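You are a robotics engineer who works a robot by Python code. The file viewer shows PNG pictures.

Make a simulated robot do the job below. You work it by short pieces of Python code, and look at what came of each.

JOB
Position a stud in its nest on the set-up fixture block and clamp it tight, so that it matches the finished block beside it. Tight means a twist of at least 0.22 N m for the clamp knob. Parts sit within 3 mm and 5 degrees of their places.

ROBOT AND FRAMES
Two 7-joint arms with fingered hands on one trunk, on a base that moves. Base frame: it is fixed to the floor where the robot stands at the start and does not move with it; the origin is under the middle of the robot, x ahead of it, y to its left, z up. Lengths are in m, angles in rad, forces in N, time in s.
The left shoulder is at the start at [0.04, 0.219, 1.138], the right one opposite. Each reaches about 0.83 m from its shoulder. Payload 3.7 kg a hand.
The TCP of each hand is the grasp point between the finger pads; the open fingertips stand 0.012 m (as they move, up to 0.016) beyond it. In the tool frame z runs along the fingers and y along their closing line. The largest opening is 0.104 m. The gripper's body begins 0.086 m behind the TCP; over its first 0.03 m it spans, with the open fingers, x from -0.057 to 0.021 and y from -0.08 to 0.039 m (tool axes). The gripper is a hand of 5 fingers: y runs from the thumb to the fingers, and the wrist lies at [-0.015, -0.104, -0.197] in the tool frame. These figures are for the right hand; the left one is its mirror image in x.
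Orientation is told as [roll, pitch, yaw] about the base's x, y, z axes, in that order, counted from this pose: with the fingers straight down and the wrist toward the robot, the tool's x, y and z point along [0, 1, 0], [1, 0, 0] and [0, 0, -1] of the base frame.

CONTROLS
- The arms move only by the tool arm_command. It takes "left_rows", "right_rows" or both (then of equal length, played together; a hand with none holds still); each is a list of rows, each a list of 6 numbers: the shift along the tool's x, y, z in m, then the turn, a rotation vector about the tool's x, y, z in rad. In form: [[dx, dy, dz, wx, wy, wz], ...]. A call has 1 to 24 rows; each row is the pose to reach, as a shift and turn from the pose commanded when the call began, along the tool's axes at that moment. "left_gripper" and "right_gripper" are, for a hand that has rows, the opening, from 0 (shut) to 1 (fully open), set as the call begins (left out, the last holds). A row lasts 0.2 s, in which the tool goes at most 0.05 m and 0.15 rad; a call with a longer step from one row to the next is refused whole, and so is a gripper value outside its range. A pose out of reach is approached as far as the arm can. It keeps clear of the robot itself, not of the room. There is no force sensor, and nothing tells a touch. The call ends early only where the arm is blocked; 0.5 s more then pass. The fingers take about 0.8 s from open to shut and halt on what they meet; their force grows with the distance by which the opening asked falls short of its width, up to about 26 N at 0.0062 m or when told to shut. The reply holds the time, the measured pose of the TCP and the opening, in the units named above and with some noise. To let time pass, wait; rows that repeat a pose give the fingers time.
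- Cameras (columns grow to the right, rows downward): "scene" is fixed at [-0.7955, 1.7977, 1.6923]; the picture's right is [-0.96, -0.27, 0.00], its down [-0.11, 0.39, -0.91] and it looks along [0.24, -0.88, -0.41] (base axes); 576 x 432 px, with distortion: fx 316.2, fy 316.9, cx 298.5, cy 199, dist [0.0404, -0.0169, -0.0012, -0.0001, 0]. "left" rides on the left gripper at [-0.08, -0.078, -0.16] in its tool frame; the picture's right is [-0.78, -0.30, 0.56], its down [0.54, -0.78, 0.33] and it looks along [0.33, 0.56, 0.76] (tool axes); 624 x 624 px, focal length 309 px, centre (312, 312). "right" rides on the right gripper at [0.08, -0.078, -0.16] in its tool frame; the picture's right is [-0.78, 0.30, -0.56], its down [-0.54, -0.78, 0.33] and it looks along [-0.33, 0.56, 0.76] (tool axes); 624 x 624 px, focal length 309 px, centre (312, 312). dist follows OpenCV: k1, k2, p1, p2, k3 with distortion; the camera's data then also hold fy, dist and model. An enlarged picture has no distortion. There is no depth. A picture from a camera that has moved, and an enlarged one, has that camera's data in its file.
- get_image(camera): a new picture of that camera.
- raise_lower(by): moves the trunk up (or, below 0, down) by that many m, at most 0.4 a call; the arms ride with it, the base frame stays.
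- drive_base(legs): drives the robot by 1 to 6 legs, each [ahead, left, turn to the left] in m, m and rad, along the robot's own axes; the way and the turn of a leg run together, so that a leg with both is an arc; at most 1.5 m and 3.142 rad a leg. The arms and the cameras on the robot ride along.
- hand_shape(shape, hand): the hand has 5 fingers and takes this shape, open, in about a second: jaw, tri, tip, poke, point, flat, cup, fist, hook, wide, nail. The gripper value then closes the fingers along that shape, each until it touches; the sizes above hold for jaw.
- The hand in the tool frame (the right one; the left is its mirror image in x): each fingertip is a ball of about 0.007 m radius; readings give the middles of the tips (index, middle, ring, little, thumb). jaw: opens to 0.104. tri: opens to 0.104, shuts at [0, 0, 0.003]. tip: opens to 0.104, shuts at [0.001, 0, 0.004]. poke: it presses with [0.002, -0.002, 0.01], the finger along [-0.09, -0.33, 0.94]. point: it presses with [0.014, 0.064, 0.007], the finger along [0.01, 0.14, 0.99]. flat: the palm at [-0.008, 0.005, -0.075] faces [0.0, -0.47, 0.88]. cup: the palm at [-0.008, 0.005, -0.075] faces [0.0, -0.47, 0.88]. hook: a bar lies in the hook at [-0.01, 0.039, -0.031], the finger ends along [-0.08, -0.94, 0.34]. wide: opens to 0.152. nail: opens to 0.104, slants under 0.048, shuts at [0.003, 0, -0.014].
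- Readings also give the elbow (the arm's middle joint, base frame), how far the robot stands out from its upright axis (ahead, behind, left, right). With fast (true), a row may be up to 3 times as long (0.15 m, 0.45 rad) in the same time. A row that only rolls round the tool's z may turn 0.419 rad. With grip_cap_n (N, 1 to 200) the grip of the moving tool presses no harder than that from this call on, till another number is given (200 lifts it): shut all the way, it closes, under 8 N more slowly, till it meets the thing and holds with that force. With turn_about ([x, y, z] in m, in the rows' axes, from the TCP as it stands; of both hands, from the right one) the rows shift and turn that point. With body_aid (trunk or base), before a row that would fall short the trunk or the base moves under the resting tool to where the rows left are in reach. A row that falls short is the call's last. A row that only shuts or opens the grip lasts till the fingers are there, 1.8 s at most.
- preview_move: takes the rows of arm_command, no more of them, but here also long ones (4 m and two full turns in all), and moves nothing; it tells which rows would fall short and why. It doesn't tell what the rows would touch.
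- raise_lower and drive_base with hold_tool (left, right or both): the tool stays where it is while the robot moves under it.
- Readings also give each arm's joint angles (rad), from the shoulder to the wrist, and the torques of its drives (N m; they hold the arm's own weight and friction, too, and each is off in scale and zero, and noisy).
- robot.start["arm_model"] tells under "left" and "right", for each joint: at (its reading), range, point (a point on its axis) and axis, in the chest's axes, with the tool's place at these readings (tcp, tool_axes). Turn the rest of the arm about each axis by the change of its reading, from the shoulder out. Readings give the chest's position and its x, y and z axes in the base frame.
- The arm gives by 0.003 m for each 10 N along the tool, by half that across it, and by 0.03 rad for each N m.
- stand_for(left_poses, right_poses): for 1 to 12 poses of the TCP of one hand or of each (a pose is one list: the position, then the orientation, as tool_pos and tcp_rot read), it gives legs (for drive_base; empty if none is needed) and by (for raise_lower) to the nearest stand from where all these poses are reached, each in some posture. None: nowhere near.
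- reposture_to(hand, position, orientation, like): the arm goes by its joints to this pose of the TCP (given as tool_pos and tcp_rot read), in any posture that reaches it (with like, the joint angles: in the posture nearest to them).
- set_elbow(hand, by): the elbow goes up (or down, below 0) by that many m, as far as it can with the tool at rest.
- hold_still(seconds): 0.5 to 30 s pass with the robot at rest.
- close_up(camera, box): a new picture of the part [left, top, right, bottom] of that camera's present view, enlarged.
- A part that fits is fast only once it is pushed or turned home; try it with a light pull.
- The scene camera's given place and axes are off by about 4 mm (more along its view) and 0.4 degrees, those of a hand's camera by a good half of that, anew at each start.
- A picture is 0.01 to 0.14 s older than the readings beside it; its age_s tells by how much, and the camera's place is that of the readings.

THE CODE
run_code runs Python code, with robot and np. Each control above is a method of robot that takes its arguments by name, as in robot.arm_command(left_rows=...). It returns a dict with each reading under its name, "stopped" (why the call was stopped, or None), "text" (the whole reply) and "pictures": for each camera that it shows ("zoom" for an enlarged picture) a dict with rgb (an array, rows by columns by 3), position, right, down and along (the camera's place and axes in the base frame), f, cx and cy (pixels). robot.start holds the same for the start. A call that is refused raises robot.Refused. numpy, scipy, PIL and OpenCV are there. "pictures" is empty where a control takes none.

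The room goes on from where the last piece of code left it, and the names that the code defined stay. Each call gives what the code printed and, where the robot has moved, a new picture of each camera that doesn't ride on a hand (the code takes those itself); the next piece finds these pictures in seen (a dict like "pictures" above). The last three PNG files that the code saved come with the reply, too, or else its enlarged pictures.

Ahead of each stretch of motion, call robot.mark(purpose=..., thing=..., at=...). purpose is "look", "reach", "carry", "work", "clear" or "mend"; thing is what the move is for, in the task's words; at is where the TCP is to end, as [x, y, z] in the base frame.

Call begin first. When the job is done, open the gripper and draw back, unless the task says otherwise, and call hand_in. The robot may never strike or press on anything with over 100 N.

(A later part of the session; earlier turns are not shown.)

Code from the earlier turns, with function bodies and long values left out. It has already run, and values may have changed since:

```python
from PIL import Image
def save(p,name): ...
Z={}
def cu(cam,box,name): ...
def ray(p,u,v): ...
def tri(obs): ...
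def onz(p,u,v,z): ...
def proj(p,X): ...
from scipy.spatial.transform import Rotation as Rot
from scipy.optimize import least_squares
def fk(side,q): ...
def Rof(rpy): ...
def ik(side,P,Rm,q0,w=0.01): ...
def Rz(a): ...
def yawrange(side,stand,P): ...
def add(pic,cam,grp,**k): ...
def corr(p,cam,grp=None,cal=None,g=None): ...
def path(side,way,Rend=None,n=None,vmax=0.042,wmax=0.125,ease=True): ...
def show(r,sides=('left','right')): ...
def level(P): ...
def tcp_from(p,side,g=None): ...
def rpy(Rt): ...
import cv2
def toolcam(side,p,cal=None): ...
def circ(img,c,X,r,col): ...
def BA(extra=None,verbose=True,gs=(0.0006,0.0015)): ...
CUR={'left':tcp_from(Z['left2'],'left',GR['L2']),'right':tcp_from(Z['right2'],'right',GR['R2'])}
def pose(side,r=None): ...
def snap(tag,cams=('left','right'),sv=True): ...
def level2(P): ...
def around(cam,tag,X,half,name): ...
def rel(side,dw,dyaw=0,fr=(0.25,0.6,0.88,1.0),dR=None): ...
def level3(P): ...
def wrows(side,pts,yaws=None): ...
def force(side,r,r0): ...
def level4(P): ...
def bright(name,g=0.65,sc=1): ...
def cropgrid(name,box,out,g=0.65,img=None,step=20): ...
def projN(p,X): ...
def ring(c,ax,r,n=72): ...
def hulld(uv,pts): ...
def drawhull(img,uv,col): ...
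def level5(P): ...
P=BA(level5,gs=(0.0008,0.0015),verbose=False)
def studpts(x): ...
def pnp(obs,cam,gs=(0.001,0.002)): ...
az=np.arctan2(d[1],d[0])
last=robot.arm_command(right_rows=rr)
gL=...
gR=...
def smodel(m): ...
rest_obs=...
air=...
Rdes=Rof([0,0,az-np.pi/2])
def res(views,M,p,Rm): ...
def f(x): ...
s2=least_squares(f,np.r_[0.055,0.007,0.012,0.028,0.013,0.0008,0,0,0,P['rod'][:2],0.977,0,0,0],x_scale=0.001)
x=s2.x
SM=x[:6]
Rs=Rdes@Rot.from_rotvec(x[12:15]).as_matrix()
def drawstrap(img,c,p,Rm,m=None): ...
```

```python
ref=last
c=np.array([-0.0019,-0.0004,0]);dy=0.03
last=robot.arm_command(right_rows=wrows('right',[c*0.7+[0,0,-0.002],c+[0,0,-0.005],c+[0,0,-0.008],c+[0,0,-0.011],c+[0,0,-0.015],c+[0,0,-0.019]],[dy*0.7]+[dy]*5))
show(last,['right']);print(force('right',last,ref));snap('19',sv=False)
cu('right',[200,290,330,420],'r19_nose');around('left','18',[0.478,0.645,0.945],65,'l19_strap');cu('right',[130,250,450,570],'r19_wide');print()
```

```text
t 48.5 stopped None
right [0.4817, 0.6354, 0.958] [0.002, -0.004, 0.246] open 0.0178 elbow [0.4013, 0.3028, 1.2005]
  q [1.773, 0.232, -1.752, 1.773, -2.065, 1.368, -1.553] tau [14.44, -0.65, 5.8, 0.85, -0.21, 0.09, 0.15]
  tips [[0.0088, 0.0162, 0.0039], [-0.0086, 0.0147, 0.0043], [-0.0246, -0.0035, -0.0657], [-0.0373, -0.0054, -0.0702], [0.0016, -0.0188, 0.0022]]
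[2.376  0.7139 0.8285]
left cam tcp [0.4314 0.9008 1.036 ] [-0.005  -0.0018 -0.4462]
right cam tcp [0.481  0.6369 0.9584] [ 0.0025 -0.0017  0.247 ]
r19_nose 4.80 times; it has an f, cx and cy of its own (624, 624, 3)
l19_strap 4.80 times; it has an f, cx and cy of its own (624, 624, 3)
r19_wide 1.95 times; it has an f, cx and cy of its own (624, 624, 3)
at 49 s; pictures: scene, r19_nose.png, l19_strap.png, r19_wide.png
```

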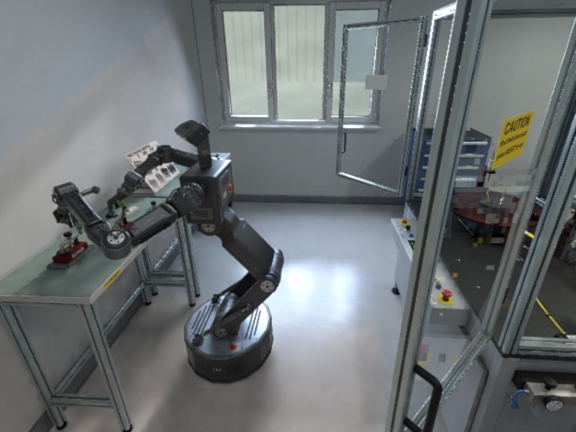

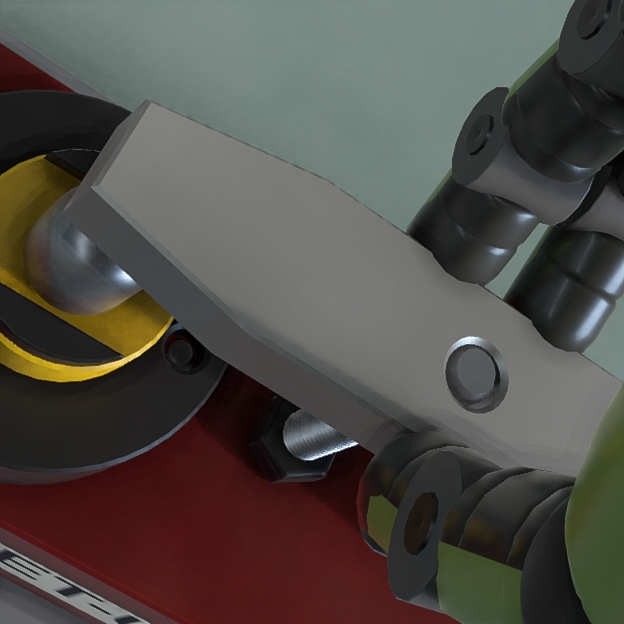

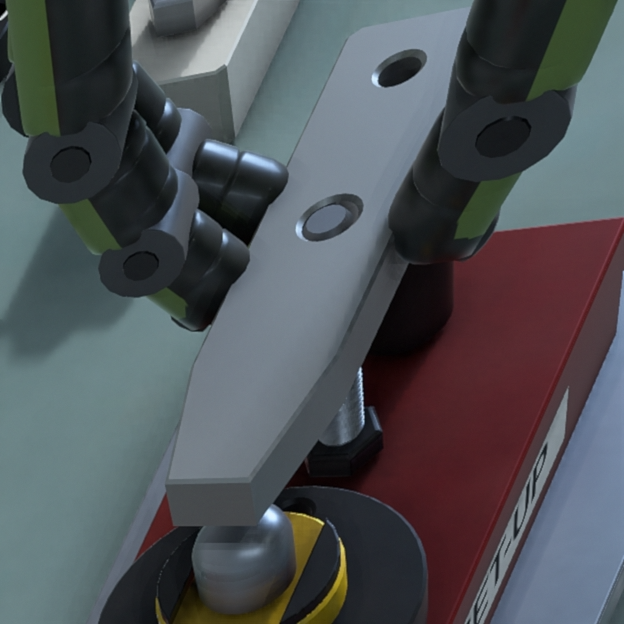

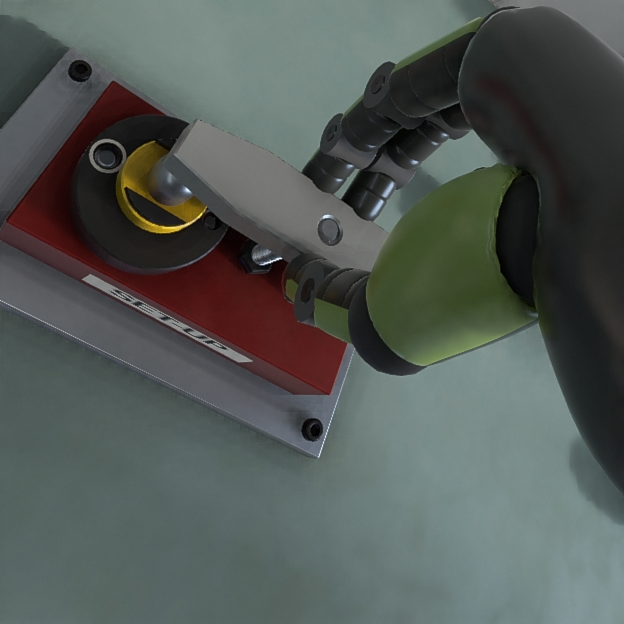

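```python
c=corr(Z['l19_strap'],'left',g=gL);print(proj(c,P['rod']))
a=onz(c,330,217,0.9575);b=onz(c,399,68,0.9575);n=onz(c,210,480,0.9575);print(a-P['rod'],b-P['heel']);d=n-b;print(np.degrees(np.arctan2(d[1],d[0])),np.degrees(az))
e=(b-a)-(P['heel']-P['rod']);print(e)
if abs(e[0])<0.0007:
    last=robot.arm_command(right_rows=wrows('right',[[0,0,-0.003],[0,0,-0.0055],[0,0,-0.008],[0,0,-0.0102]]))
    show(last,['right']);print(force('right',last,ref));snap('20',sv=False)
    cu('right',[200,290,330,420],'r20_nose');around('left','18',[0.478,0.645,0.945],65,'l20_strap')
```

```text
[325.6907 221.8673]
[-0.0003 -0.0008  0.0002] [-0.0004 -0.0009  0.0146]
102.19742587678715 102.25732610887783
[-0.0001 -0.0001  0.0144]
t 49.8 stopped None
right [0.4823, 0.6357, 0.9505] [0.002, -0.004, 0.248] open 0.0172 elbow [0.4041, 0.3027, 1.1961]
  q [1.758, 0.23, -1.765, 1.772, -2.086, 1.356, -1.545] tau [13.46, -0.4, 5.13, 0.1, -0.12, 0.15, 0.13]
  tips [[0.0084, 0.0139, 0.0044], [-0.0086, 0.0147, 0.0043], [-0.0246, -0.0035, -0.0657], [-0.0373, -0.0054, -0.0702], [0.0016, -0.0188, 0.0022]]
[1.1769 0.5554 3.2108]
left cam tcp [0.4311 0.9006 1.0363] [-0.0047 -0.002  -0.4463]
right cam tcp [0.482  0.6351 0.949 ] [ 0.0028 -0.0009  0.2484]
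r20_nose 4.80 times; it has an f, cx and cy of its own (624, 624, 3)
l20_strap 4.80 times; it has an f, cx and cy of its own (624, 624, 3)
at 50 s; pictures: scene, r20_nose.png, l20_strap.png
```

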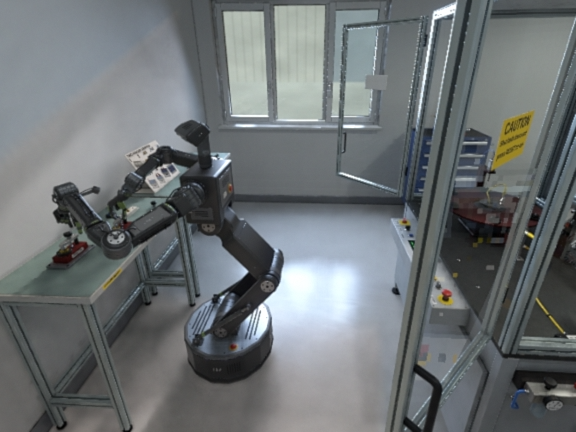

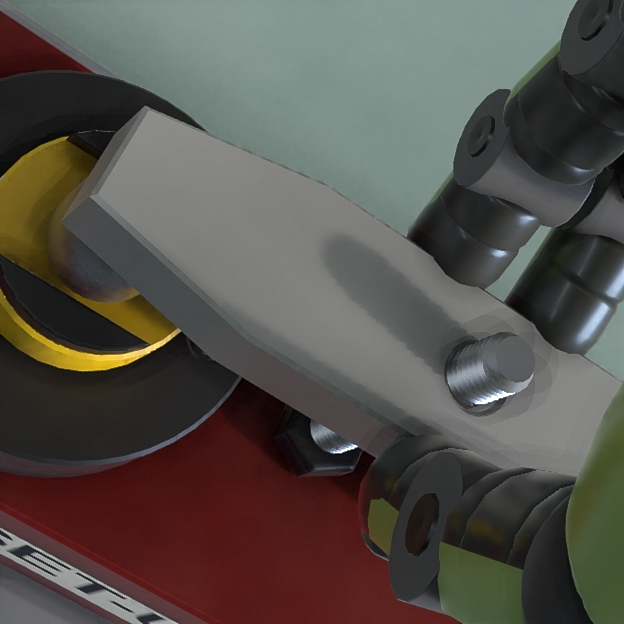

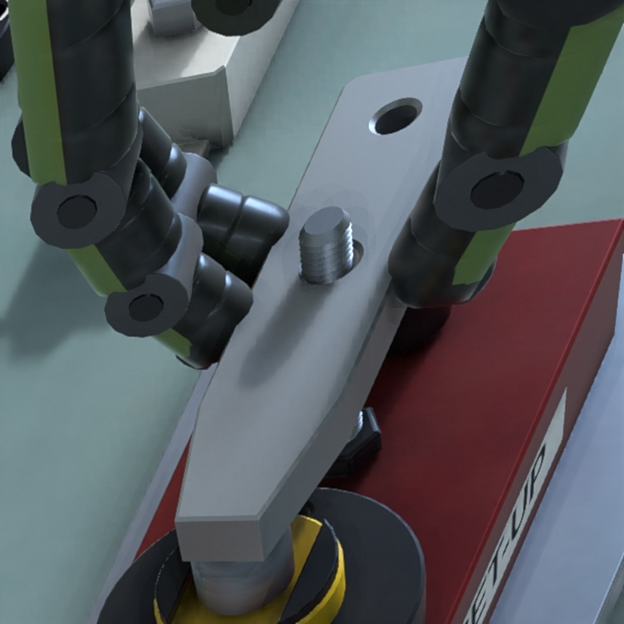

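```python
c=corr(Z['l20_strap'],'left',g=gL);print(proj(c,P['rod']),proj(c,np.r_[P['heel'][:2],0.948]),proj(c,np.r_[P['rod'][:2],0.948]))
print([l for l in last['text'].split('\n') if 'allow' in l])
cropgrid('r2_strap',(455,465,615,624),'a.png',g=0.5);cropgrid('r9_strap',(460,444,624,624),'b.png',g=0.5);cropgrid('r1_master',(310,115,490,300),'c.png',g=0.5)
```

```text
[323.0515 223.6327] [392.2735 121.5254] [326.1295 266.2268]
["right joints allow a turn about the tool's z of: [1.92, -1.047]"]
at 50 s; pictures: a.png, b.png, c.png
```

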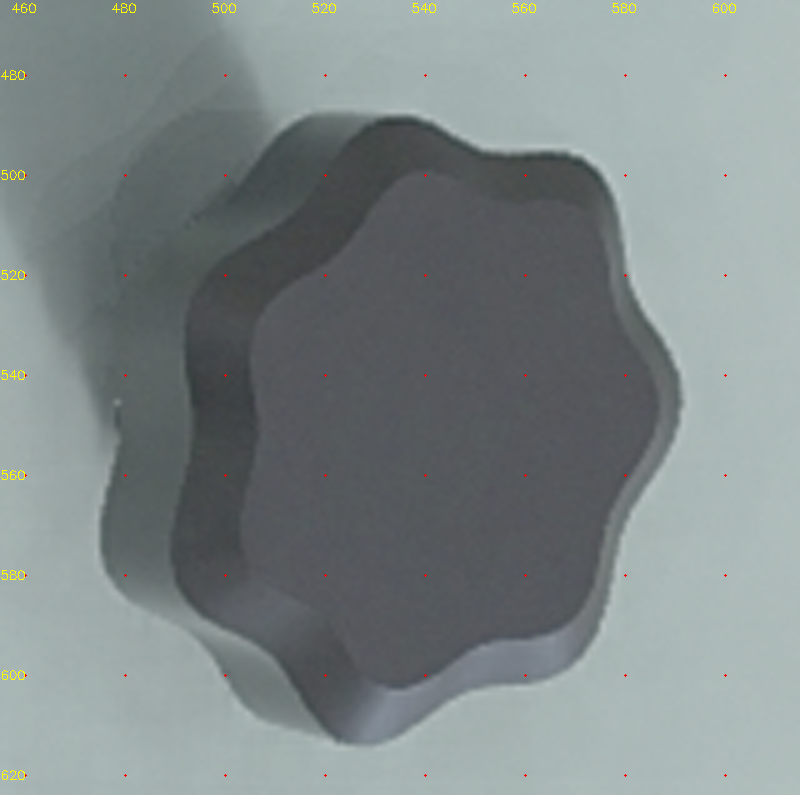

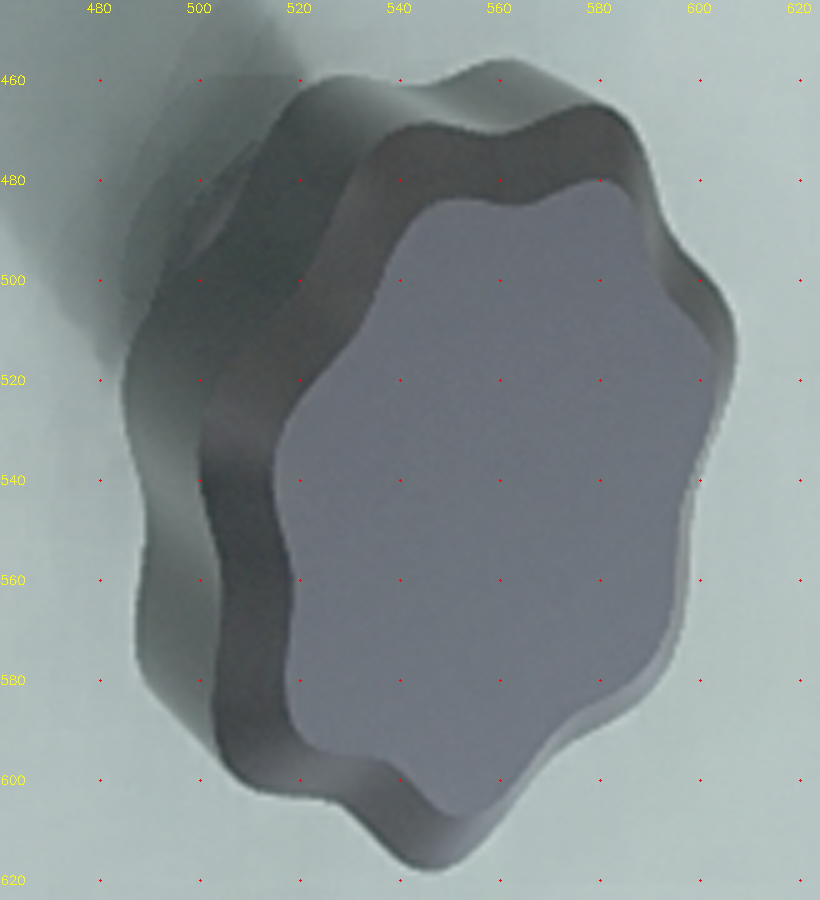

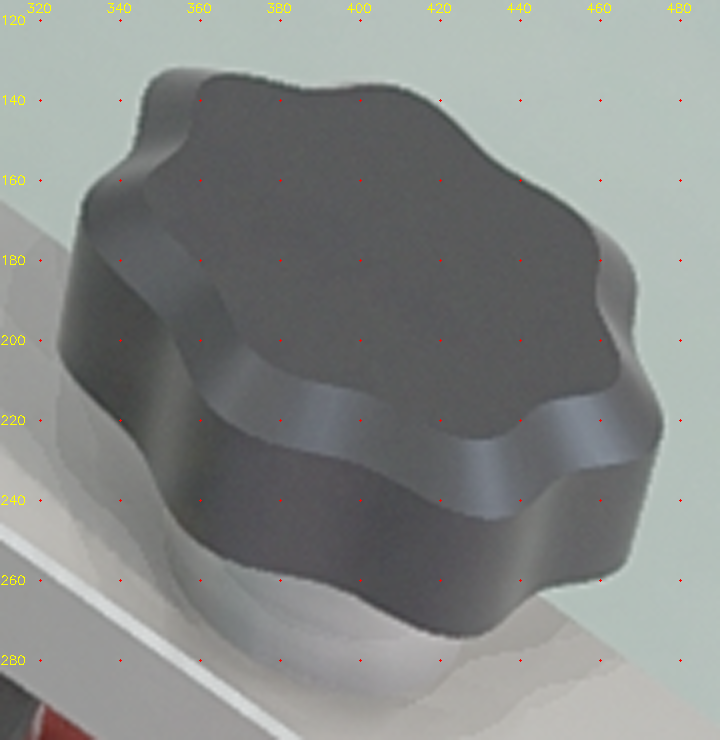

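```python
def kres(c,pts,cen,z,th,Rm,A):
    X=np.array([onz(c,u,v,z) for u,v in pts])[:,:2]-cen;a=np.arctan2(X[:,1],X[:,0])
    return (np.linalg.norm(X,axis=1)-(Rm+A*np.cos(7*(a-th))))*1000
c2=corr(Z['r2_strap'],'right','R2');c9=corr(Z['r9_strap'],'right','R9')
T2=[(540,499),(553,505),(572,507),(578,526),(587,546),(578,566),(570,588),(552,593),(535,602.5),(521,590),(504,578),(506,552),(507,528),(523,515)]
O2=[(535,488.5),(551,496),(572,497),(581,524),(591,545),(579,570),(572,595),(550,602),(527,614),(511,596),(491,582),(493,550),(495,522),(515,508)]
T9=[(546,484),(564,485),(582,480),(593,502),(604,518),(596,548),(591,574),(571,588),(553,607),(536,595),(520,591),(518,560),(516,532),(533,510)]
O9=[(540,469),(560,471),(581,465),(593,490),(607,511),(598,548),(593,578),(572,594),(546,618),(527,604),(506,597),(504,560),(501,528),(520,502)]
B9=[(526,459),(546,461),(562,456),(485,521),(489,545),(488,576)];B2=[(518,488),(476,574),(510,608)]
def f(x):
    cen=x[:2];zt,zo,zb,th,Rt_,Ro,A,At=x[2:10];e=x[10:12]
    return np.r_[kres(c2,T2,cen+e,zt,th,Rt_,At),kres(c9,T9,cen,zt,th,Rt_,At),kres(c2,O2,cen+e,zo,th,Ro,A),kres(c9,O9,cen,zo,th,Ro,A),kres(c9,B9,cen,zb,th,Ro,A),kres(c2,B2,cen+e,zb,th,Ro,A),e/0.002]
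best=min((least_squares(f,[0.5498,0.3117,0.889,0.886,0.876,t,0.014,0.017,0.001,0.001,0,0],x_scale=[.001]*5+[.1]+[.001]*6) for t in(0,0.3,0.6)),key=lambda s:s.cost)
K=best.x;print(K,best.fun.std());print([round(K[5]+k*2*np.pi/7,3) for k in range(-2,3)])
```

```text
[ 0.5511  0.3118  0.8886  0.8857  0.8748  0.4194  0.013   0.0158  0.0011  0.0009  0.0003 -0.0003] 0.14130094795519557
[np.float64(-1.376), np.float64(-0.478), np.float64(0.419), np.float64(1.317), np.float64(2.215)]
at 50 s; pictures: none, as the robot has not moved
```

```python
robot.mark(purpose='clear',thing='clamp strap',at=[0.482,0.63,0.99])
last=robot.arm_command(right_rows=[[0,0,0,0,0,0]],right_gripper=0.5)
CUR['right']=(np.array([0.4819,0.6357,0.9490]),Rof([0.0023,-0.003,0.2475]));p0=CUR['right'][0]
kyaw=K[5]
rr=path('right',[p0+[0,0,0.02],[0.488,0.60,0.995],[0.525,0.42,0.975],[K[0],K[1],0.918]],Rof([0,0,kyaw]),vmax=0.04)
print(len(rr),robot.preview_move(right_rows=rr)['text'])
robot.mark(purpose='reach',thing='clamp knob',at=[K[0],K[1],0.884])
last=robot.arm_command(right_rows=rr)
show(last,['right']);snap('21',sv=False)
around('right','21',[K[0],K[1],0.88],65,'r21_knob');around('left','21',[0.478,0.645,0.935],75,'l21_block');save(Z['right21'],'right.png')
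```

```text
13 every row is in reach
right fingertips at the last pose, as now bent (base frame): [[0.578, 0.333, 0.913], [0.584, 0.316, 0.913], [0.555, 0.286, 0.974], [0.558, 0.274, 0.981], [0.519, 0.297, 0.914]]
t 54.7 stopped None
right [0.5503, 0.3102, 0.917] [-0.003, -0.001, 0.418] open 0.0519 elbow [0.2676, 0.0345, 1.1573]
  q [1.695, 1.225, -1.819, 1.96, -1.976, 0.888, -2.464] tau [11.04, -1.89, 6.72, 1.06, -0.36, -0.36, 0.19]
  tips [[0.0096, 0.0348, 0.0047], [-0.0087, 0.0335, 0.0043], [-0.0247, -0.0071, -0.0546], [-0.0362, -0.0073, -0.0619], [0.0001, -0.0344, 0.0029]]
left cam tcp [0.4317 0.8984 1.0366] [-0.0051 -0.0041 -0.4481]
right cam tcp [0.5486 0.3103 0.9174] [-0.0015  0.0002  0.4175]
r21_knob 4.80 times; it has an f, cx and cy of its own (624, 624, 3)
l21_block 4.16 times; it has an f, cx and cy of its own (624, 624, 3)
at 55 s; pictures: scene, r21_knob.png, l21_block.png, right.png
```

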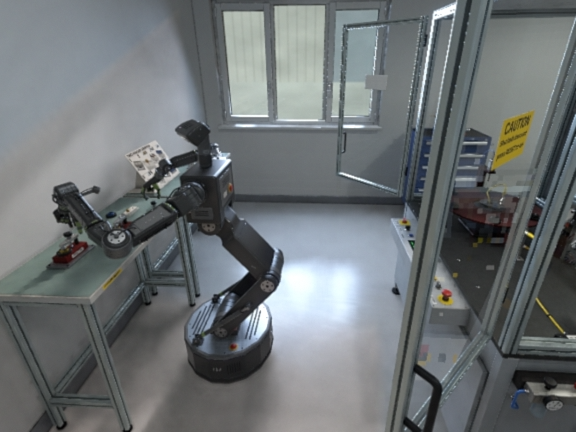

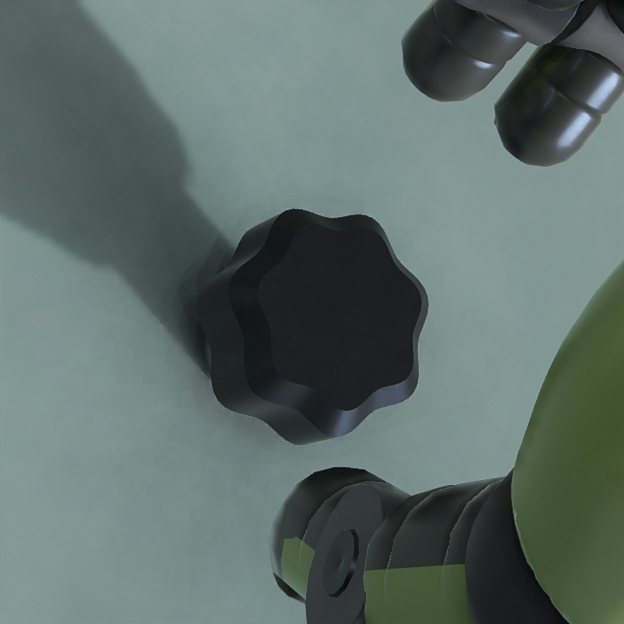

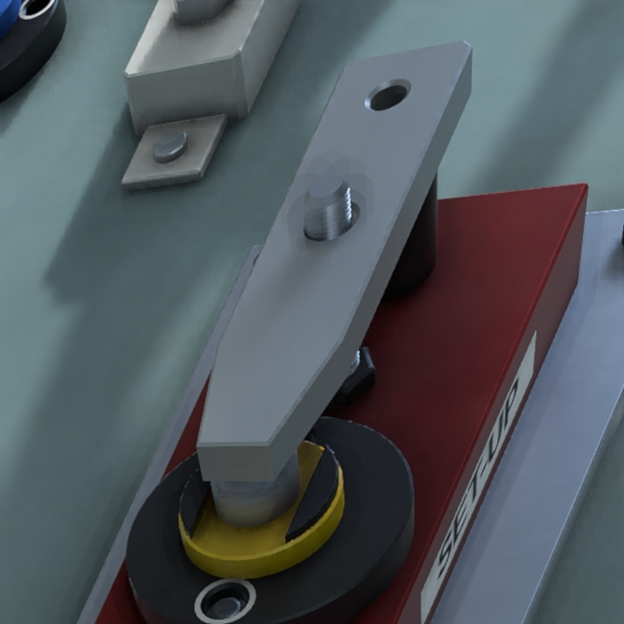

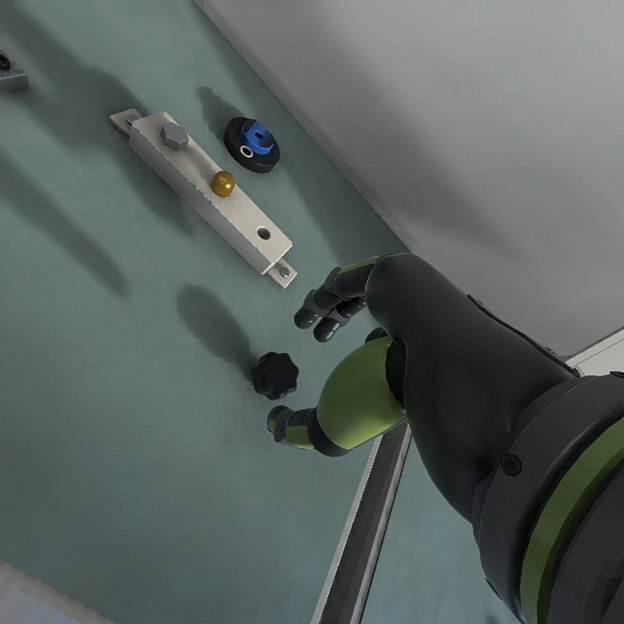

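```python
c=corr(Z['r21_knob'],'right')
O=[(292,209),(330,217),(372,217),(396,256),(428,300),(418,340),(416,388),(378,408),(335,437),(296,411),(252,392),(245,345),(230,296),(257,253)]
T=[(306,223),(336,229),(372,228),(394,263),(422,303),(413,340),(409,377),(378,390),(345,410),(314,388),(279,376),(273,332),(260,290),(284,256)]
s3=least_squares(lambda x:np.r_[kres(c,O,x[:2],K[3],x[2],x[3],x[4]),kres(c,T,x[:2],K[2],x[2],x[5],x[6])],[K[0],K[1],K[5],K[7],K[8],K[6],K[9]],x_scale=0.001)
print(s3.x,s3.fun.std())
dw=np.r_[s3.x[:2],0.884]-CUR['right'][0]+CUR['right'][1]@[0,0.0005,0];print(dw)
ref=last
last=robot.arm_command(right_rows=rel('right',dw,dyaw=s3.x[2]-rpy(CUR['right'][1])[2]))
show(last,['right']);print(force('right',last,ref));snap('22',cams=['right'],sv=False)
cu('right',[240,295,370,425],'r22_knob');tc=toolcam('right',Z['r22_knob']);print(proj(tc,[0,0,-0.0046]))
```

```text
[0.5501 0.3106 0.4252 0.0161 0.0011 0.0131 0.001 ] 0.15078565231003255
[ 0.002   0.0005 -0.0334]
t 56.0 stopped None
right [0.5515, 0.3113, 0.8856] [0.0, -0.002, 0.426] open 0.0519 elbow [0.2747, 0.036, 1.1508]
  q [1.628, 1.203, -1.862, 1.93, -2.056, 0.803, -2.426] tau [10.89, -0.79, 6.16, 0.9, -0.28, -0.3, 0.17]
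  tips [[0.0096, 0.0348, 0.0047], [-0.0087, 0.0335, 0.0043], [-0.0247, -0.0071, -0.0546], [-0.0362, -0.0073, -0.0619], [0.0001, -0.0344, 0.0029]]
[0.1751 0.216  0.7972]
right cam tcp [0.5524 0.3117 0.8844] [-0.0013 -0.0013  0.4273]
r22_knob 4.80 times; it has an f, cx and cy of its own (624, 624, 3)
[319.8902 336.9839]
at 56 s; pictures: scene, r22_knob.png
```

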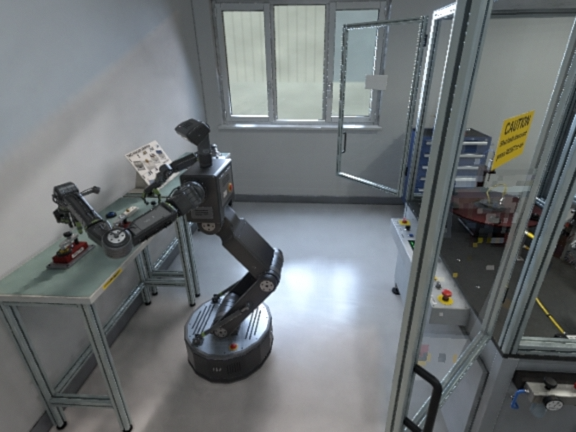

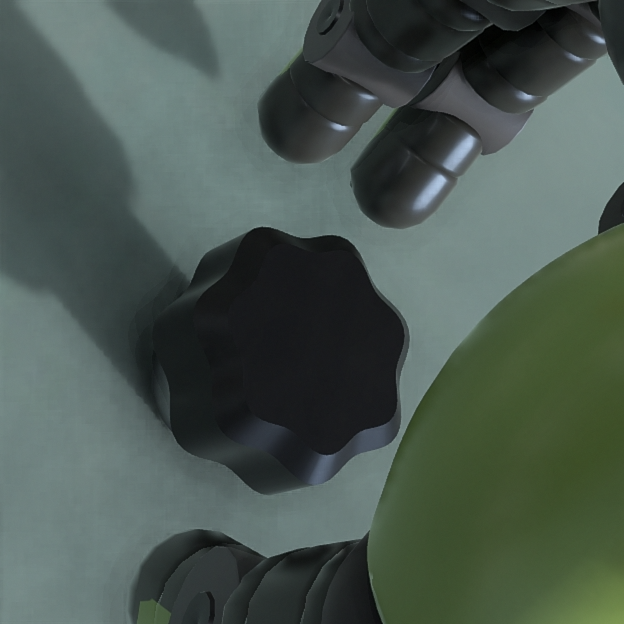

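```python
last=robot.arm_command(right_rows=[[0,-0.0016,0.0004,0,0,0]]*7,right_gripper=0.0,grip_cap_n=7)
show(last,['right']);print(force('right',last,ref));snap('23',cams=['right'],sv=False)
cu('right',[240,295,370,425],'r23_knob');Image.fromarray(bright('r23_knob',0.55)).save('a.png')
```

```text
t 57.8 stopped None
right [0.5498, 0.3116, 0.8848] [0.0, -0.002, 0.426] open 0.0262 elbow [0.2755, 0.0378, 1.1484]
  q [1.628, 1.208, -1.861, 1.939, -2.059, 0.805, -2.423] tau [10.63, -0.64, 6.56, 1.32, -0.27, -0.44, 0.12]
  tips [[0.0091, 0.019, 0.0044], [-0.0082, 0.0197, 0.0043], [-0.0239, -0.0067, -0.06], [-0.0363, -0.0079, -0.0648], [0.0006, -0.023, 0.0033]]
[ 0.4708 -0.1136 -0.0097]
right cam tcp [0.5489 0.3114 0.8833] [-0.0022 -0.0005  0.4265]
r23_knob 4.80 times; it has an f, cx and cy of its own (624, 624, 3)
at 58 s; pictures: scene, r23_knob.png, a.png
```

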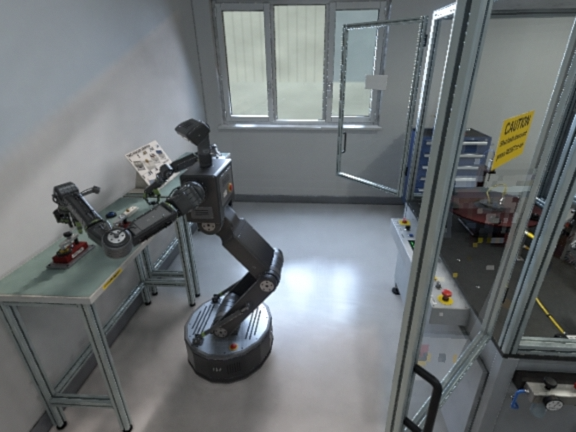

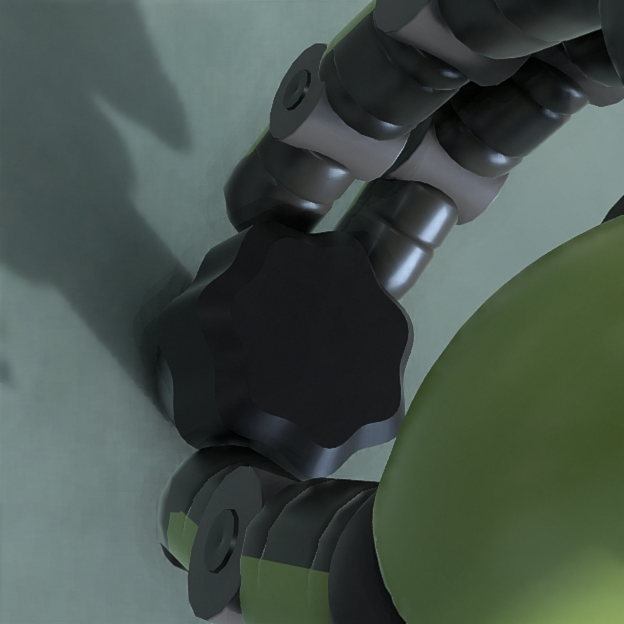

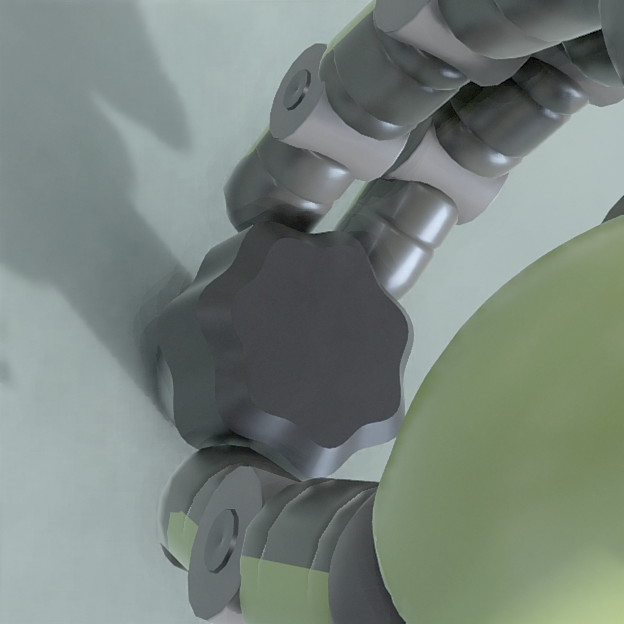

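```python
Y0=1.17
CUR['right']=(np.array([0.5499,0.3112,0.884]),Rof([-0.001,-0.001,0.426]));p0=CUR['right'][0]
Rp=Rof([0,0,Y0]);hov=np.r_[(P['rod']-Rp@[0,-0.0005,0])[:2],0.987]
rr=path('right',[p0+[0,0.002,0.02],[0.53,0.42,0.975],[0.49,0.58,1.002],hov],Rp,vmax=0.038)
print(len(rr),robot.preview_move(right_rows=rr)['text'])
```

```text
14 every row is in reach
right fingertips at the last pose, as now bent (base frame): [[0.48, 0.658, 0.983], [0.497, 0.652, 0.983], [0.502, 0.62, 1.047], [0.511, 0.615, 1.052], [0.472, 0.615, 0.984]]
at 58 s; pictures: scene
```

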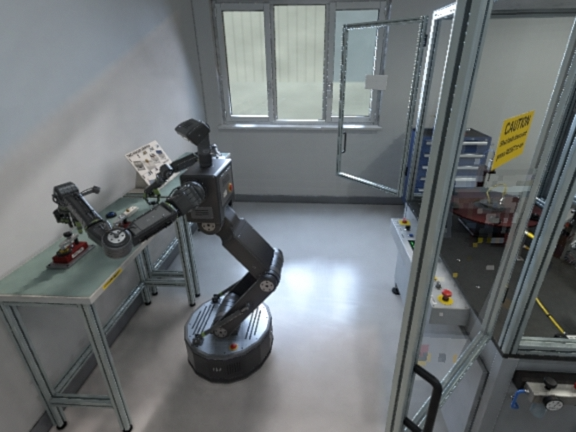

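```python
robot.mark(purpose='carry',thing='clamp knob',at=[hov[0],hov[1],0.98])
last=robot.arm_command(right_rows=rr)
show(last,['right']);print([l for l in last['text'].split('\n') if 'allow' in l]);snap('24',sv=False)
cu('right',[235,300,365,430],'r24_knob');around('left','24',[0.48,0.636,0.968],52,'l24_knob');cu('right',[130,220,450,540],'r24_wide')
Image.fromarray(bright('r24_knob',0.55)).save('a.png');Image.fromarray(bright('l24_knob',0.55)).save('b.png');save(Z['r24_wide'],'c.png')
```

```text
t 61.6 stopped None
right [0.4807, 0.6353, 0.987] [0.0, 0.003, 1.168] open 0.0259 elbow [0.3971, 0.2458, 1.1989]
  q [1.756, 0.417, -1.686, 1.684, -1.623, 0.899, -2.779] tau [15.29, 0.66, 6.76, 0.05, -0.18, -0.64, 0.18]
  tips [[0.0091, 0.019, 0.0044], [-0.0082, 0.0197, 0.0043], [-0.0248, -0.0044, -0.0661], [-0.037, -0.0053, -0.0713], [0.0006, -0.023, 0.0033]]
["right joints allow a turn about the tool's z of: [2.793, 0.0]"]
left cam tcp [0.4311 0.9008 1.0355] [-0.0038 -0.0044 -0.4454]
right cam tcp [0.4791 0.6371 0.9867] [0.0003 0.0032 1.1703]
r24_knob 4.80 times; it has an f, cx and cy of its own (624, 624, 3)
l24_knob 6.00 times; it has an f, cx and cy of its own (624, 624, 3)
r24_wide 1.95 times; it has an f, cx and cy of its own (624, 624, 3)
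at 62 s; pictures: scene, a.png, b.png, c.png
```

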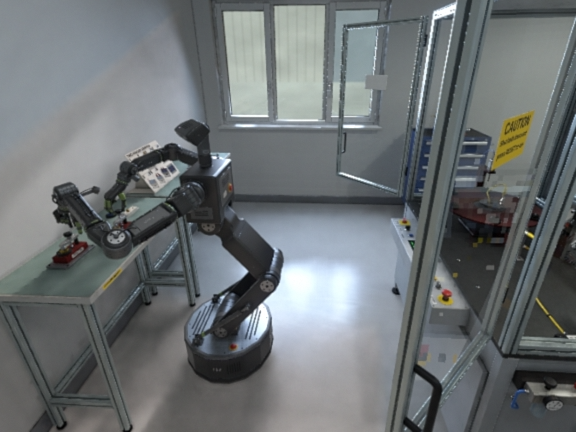

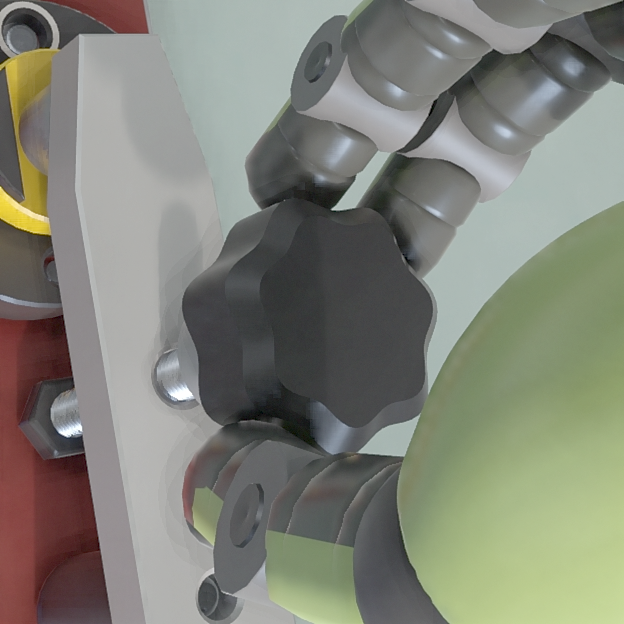

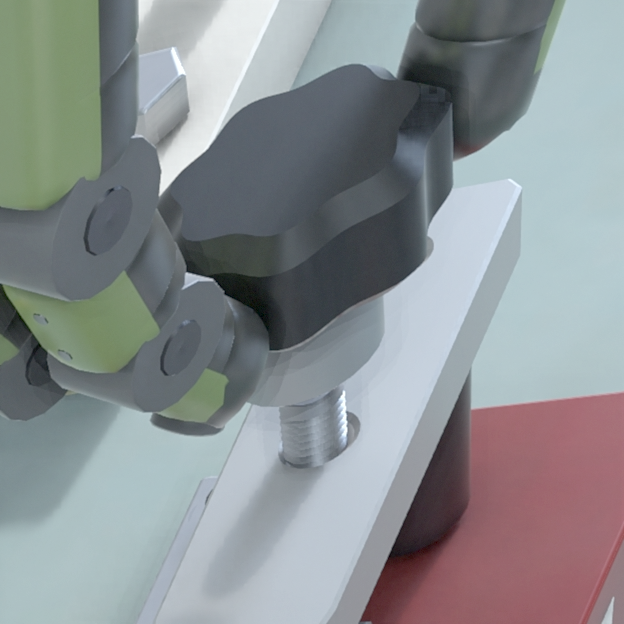

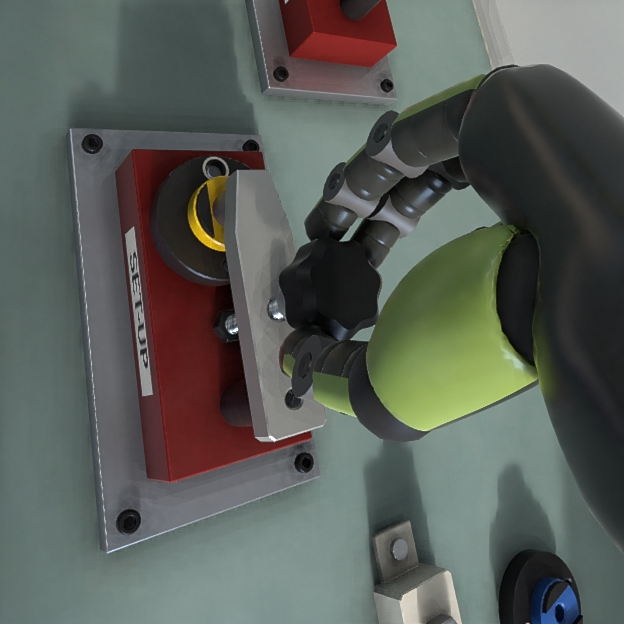

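```python
cropgrid('l24_knob',(150,50,480,480),'a.png',g=0.5);cropgrid('r24_knob',(145,180,445,480),'b.png',g=0.5);around('left','24',[0.475,0.655,0.915],104,'l24_wide');print()
```

```text
l24_wide 3.00 times; it has an f, cx and cy of its own (624, 624, 3)
at 62 s; pictures: a.png, b.png, l24_wide.png
```

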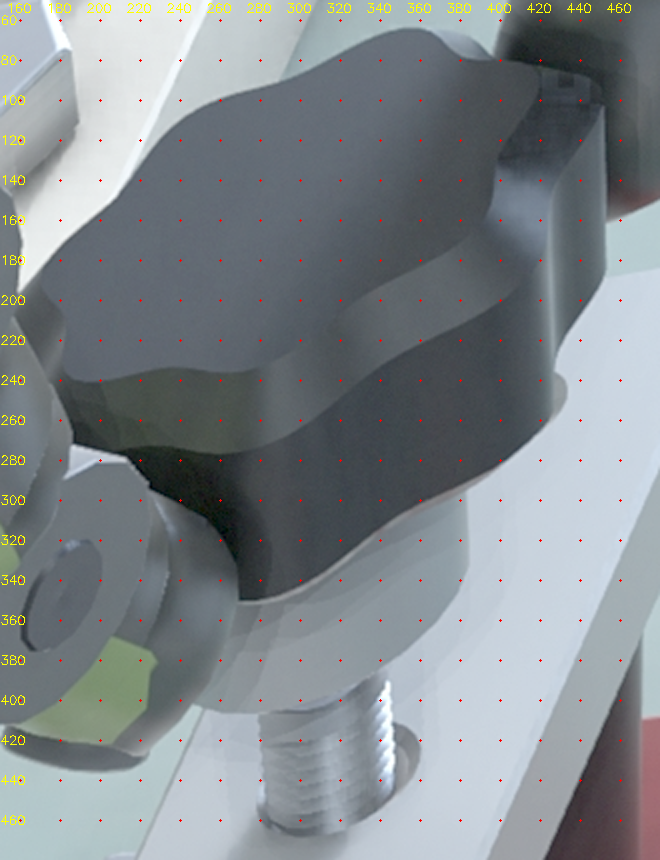

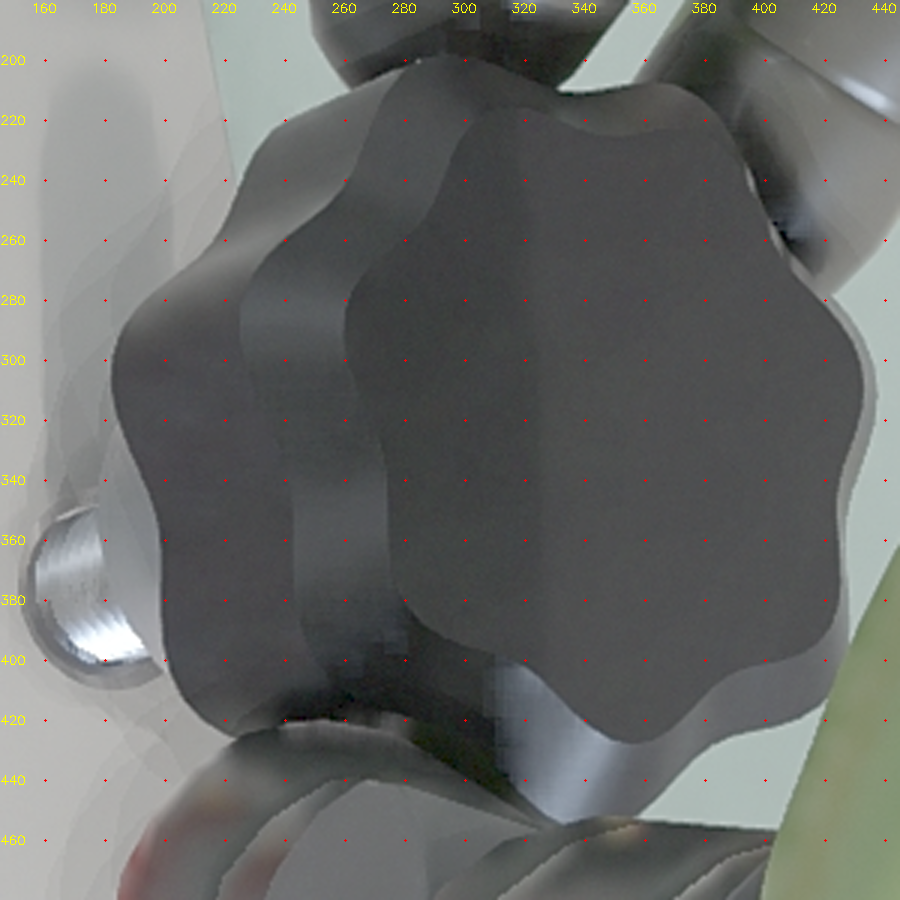

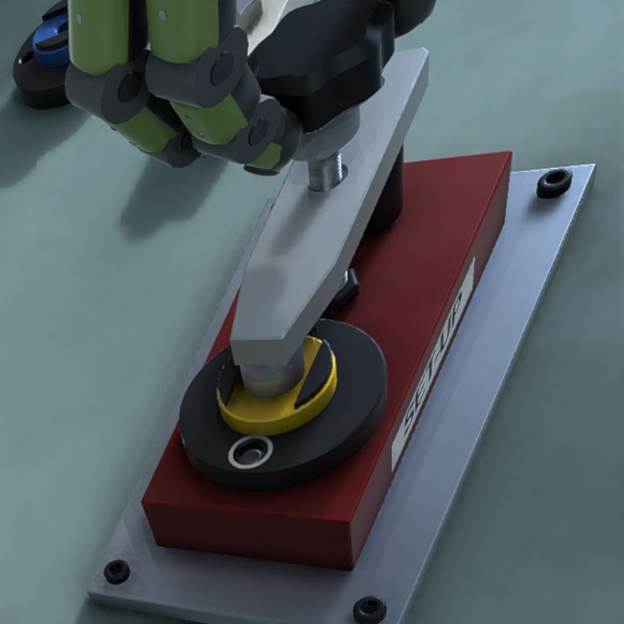

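```python
gL=pnp([('l24_wide','nbush',250.5,452),('l24_wide','bNR',512,151),('l24_wide','sNR',555,179),('l24_wide','bFL',142,502),('l24_wide','bNL',350,521),('l24_wide','sFL',116,568),('l24_wide','sNL',370,606)],'left',gs=(0.0015,0.003))
gR=pnp([('r24_wide','sNL',93,143),('r24_wide','sNR',129,521),('r24_wide','sFR',305,463),('r24_wide','bNL',133,149),('r24_wide','bFL',264,152),('r24_wide','bNR',169,481),('r24_wide','tab2',400,549),('r24_knob','nbush',26,30),('r24_knob','heel',210,596)],'right',gs=(0.0015,0.003))
cl=corr(Z['l24_knob'],'left',g=gL);cr=corr(Z['r24_knob'],'right',g=gR)
def kres3(c,pts,cen,Rm_,z,Rm,A):
    out=[]
    for u,v in pts:
        o,d=ray(c,u,v);o=Rm_.T@(o-cen);d=Rm_.T@d;X=o+d*(z-o[2])/d[2];a=np.arctan2(X[1],X[0]);out.append((np.hypot(X[0],X[1])-(Rm+A*np.cos(7*a)))*1000)
    return np.array(out)
LT=[(356,64),(330,72),(300,89),(260,100),(232,119),(208,148),(171,190),(183,220),(190,240),(235,234),(275,235),(300,224),(330,199),(380,171),(396,150),(402,125),(420,91),(385,79)]
LO=[(230,273),(270,276),(300,262),(340,231),(400,200),(423,165),(428,142),(452,105)]
LB=[(275,350),(300,344),(340,317),(380,292),(410,273),(426,250),(432,224),(452,188)]
LH=[(383,330),(375,352),(360,372),(340,388),(320,398),(300,404),(275,407),(252,404)]
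RT=[(313,216),(345,225),(378,223),(405,265),(433,308),(424,345),(424,385),(390,405),(358,428),(320,402),(283,385),(273,335),(260,287),(288,252)]
RO=[(293,199),(335,211),(372,208),(437,312),(420,414),(385,427),(315,430),(242,345),(225,285),(258,248)]
RB=[(237,223),(220,256),(198,276),(182,305),(197,350),(200,395),(214,420)]
RH=[(179,360),(183,383),(193,397)]
def f(x):
    cen=x[:3];Rm_=Rot.from_rotvec([x[3],x[4],0]).as_matrix()@Rz(x[5]);rh,hb,ho=x[6:9];zt=0.0284
    return np.r_[kres3(cl,LT,cen,Rm_,zt,x[9],0.00095),kres3(cl,LO,cen,Rm_,ho,x[10],0.0011),kres3(cl,LB,cen,Rm_,hb,x[10],0.0011),kres3(cl,LH,cen,Rm_,0,rh,0),
                 kres3(cr,RT,cen,Rm_,zt,x[9],0.00095),kres3(cr,RO,cen,Rm_,ho,x[10],0.0011),kres3(cr,RB,cen,Rm_,hb,x[10],0.0011),kres3(cr,RH,cen,Rm_,0,rh,0)]
s4=least_squares(f,np.r_[P['rod'][:2],0.963,0,0,Y0,0.009,0.0146,0.0255,0.013,0.016],x_scale=[.001]*3+[.05]*3+[.001]*5)
x=s4.x;print(x,s4.fun.std());print('bottom off',x[:3]-P['rod'],'tilt',np.degrees(x[3:5]))
pp,Rt=tcp_from(Z['right24'],'right',gR);Rk=Rot.from_rotvec([x[3],x[4],0]).as_matrix();print('tcp',pp,'knob bottom in tool',Rt.T@(x[:3]-pp),'axis in tool',Rt.T@Rk[:,2])
for nm,c,o in(('l24_knob',cl,'a.png'),('r24_knob',cr,'b.png')):
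    img=bright(nm,0.55)
    drawhull(img,projN(c,np.vstack([ring(P['rod'],[0,0,1],0.004),ring(P['rod']-[0,0,0.0093],[0,0,1],0.004)])),(255,255,0));drawhull(img,projN(c,ring(x[:3],Rk[:,2],x[6])),(255,0,0));Image.fromarray(img).save(o)
```

```text
pnp [-0.     -0.0004 -0.0027 -0.0027 -0.0023 -0.0001] [-0.6 -0.8 -0.7 -0.5 -0.1  0.9 -1.4 -1.6  3.8 -1.2  0.1  1.6 -1.5  1.7]
pnp [-0.0005  0.0002  0.0015 -0.0024  0.0047 -0.0019] [-0.4 -1.6  0.8  1.5  1.1 -0.5 -3.   1.2 -1.  -0.7  2.7  1.   0.2  0.8  3.2  0.7 -2.9 -1.3]
[0.4796 0.6367 0.9644 0.0254 0.0283 1.1673 0.0097 0.0144 0.0253 0.013  0.0157] 0.41726784998730837
bottom off [-0.0005  0.0003  0.0072] tilt [1.4548 1.6189]
tcp [0.4804 0.637  0.9857] knob bottom in tool [ 0.0008 -0.0005  0.0212] axis in tool [-0.041  -0.0155 -0.999 ]
at 62 s; pictures: a.png, b.png
```

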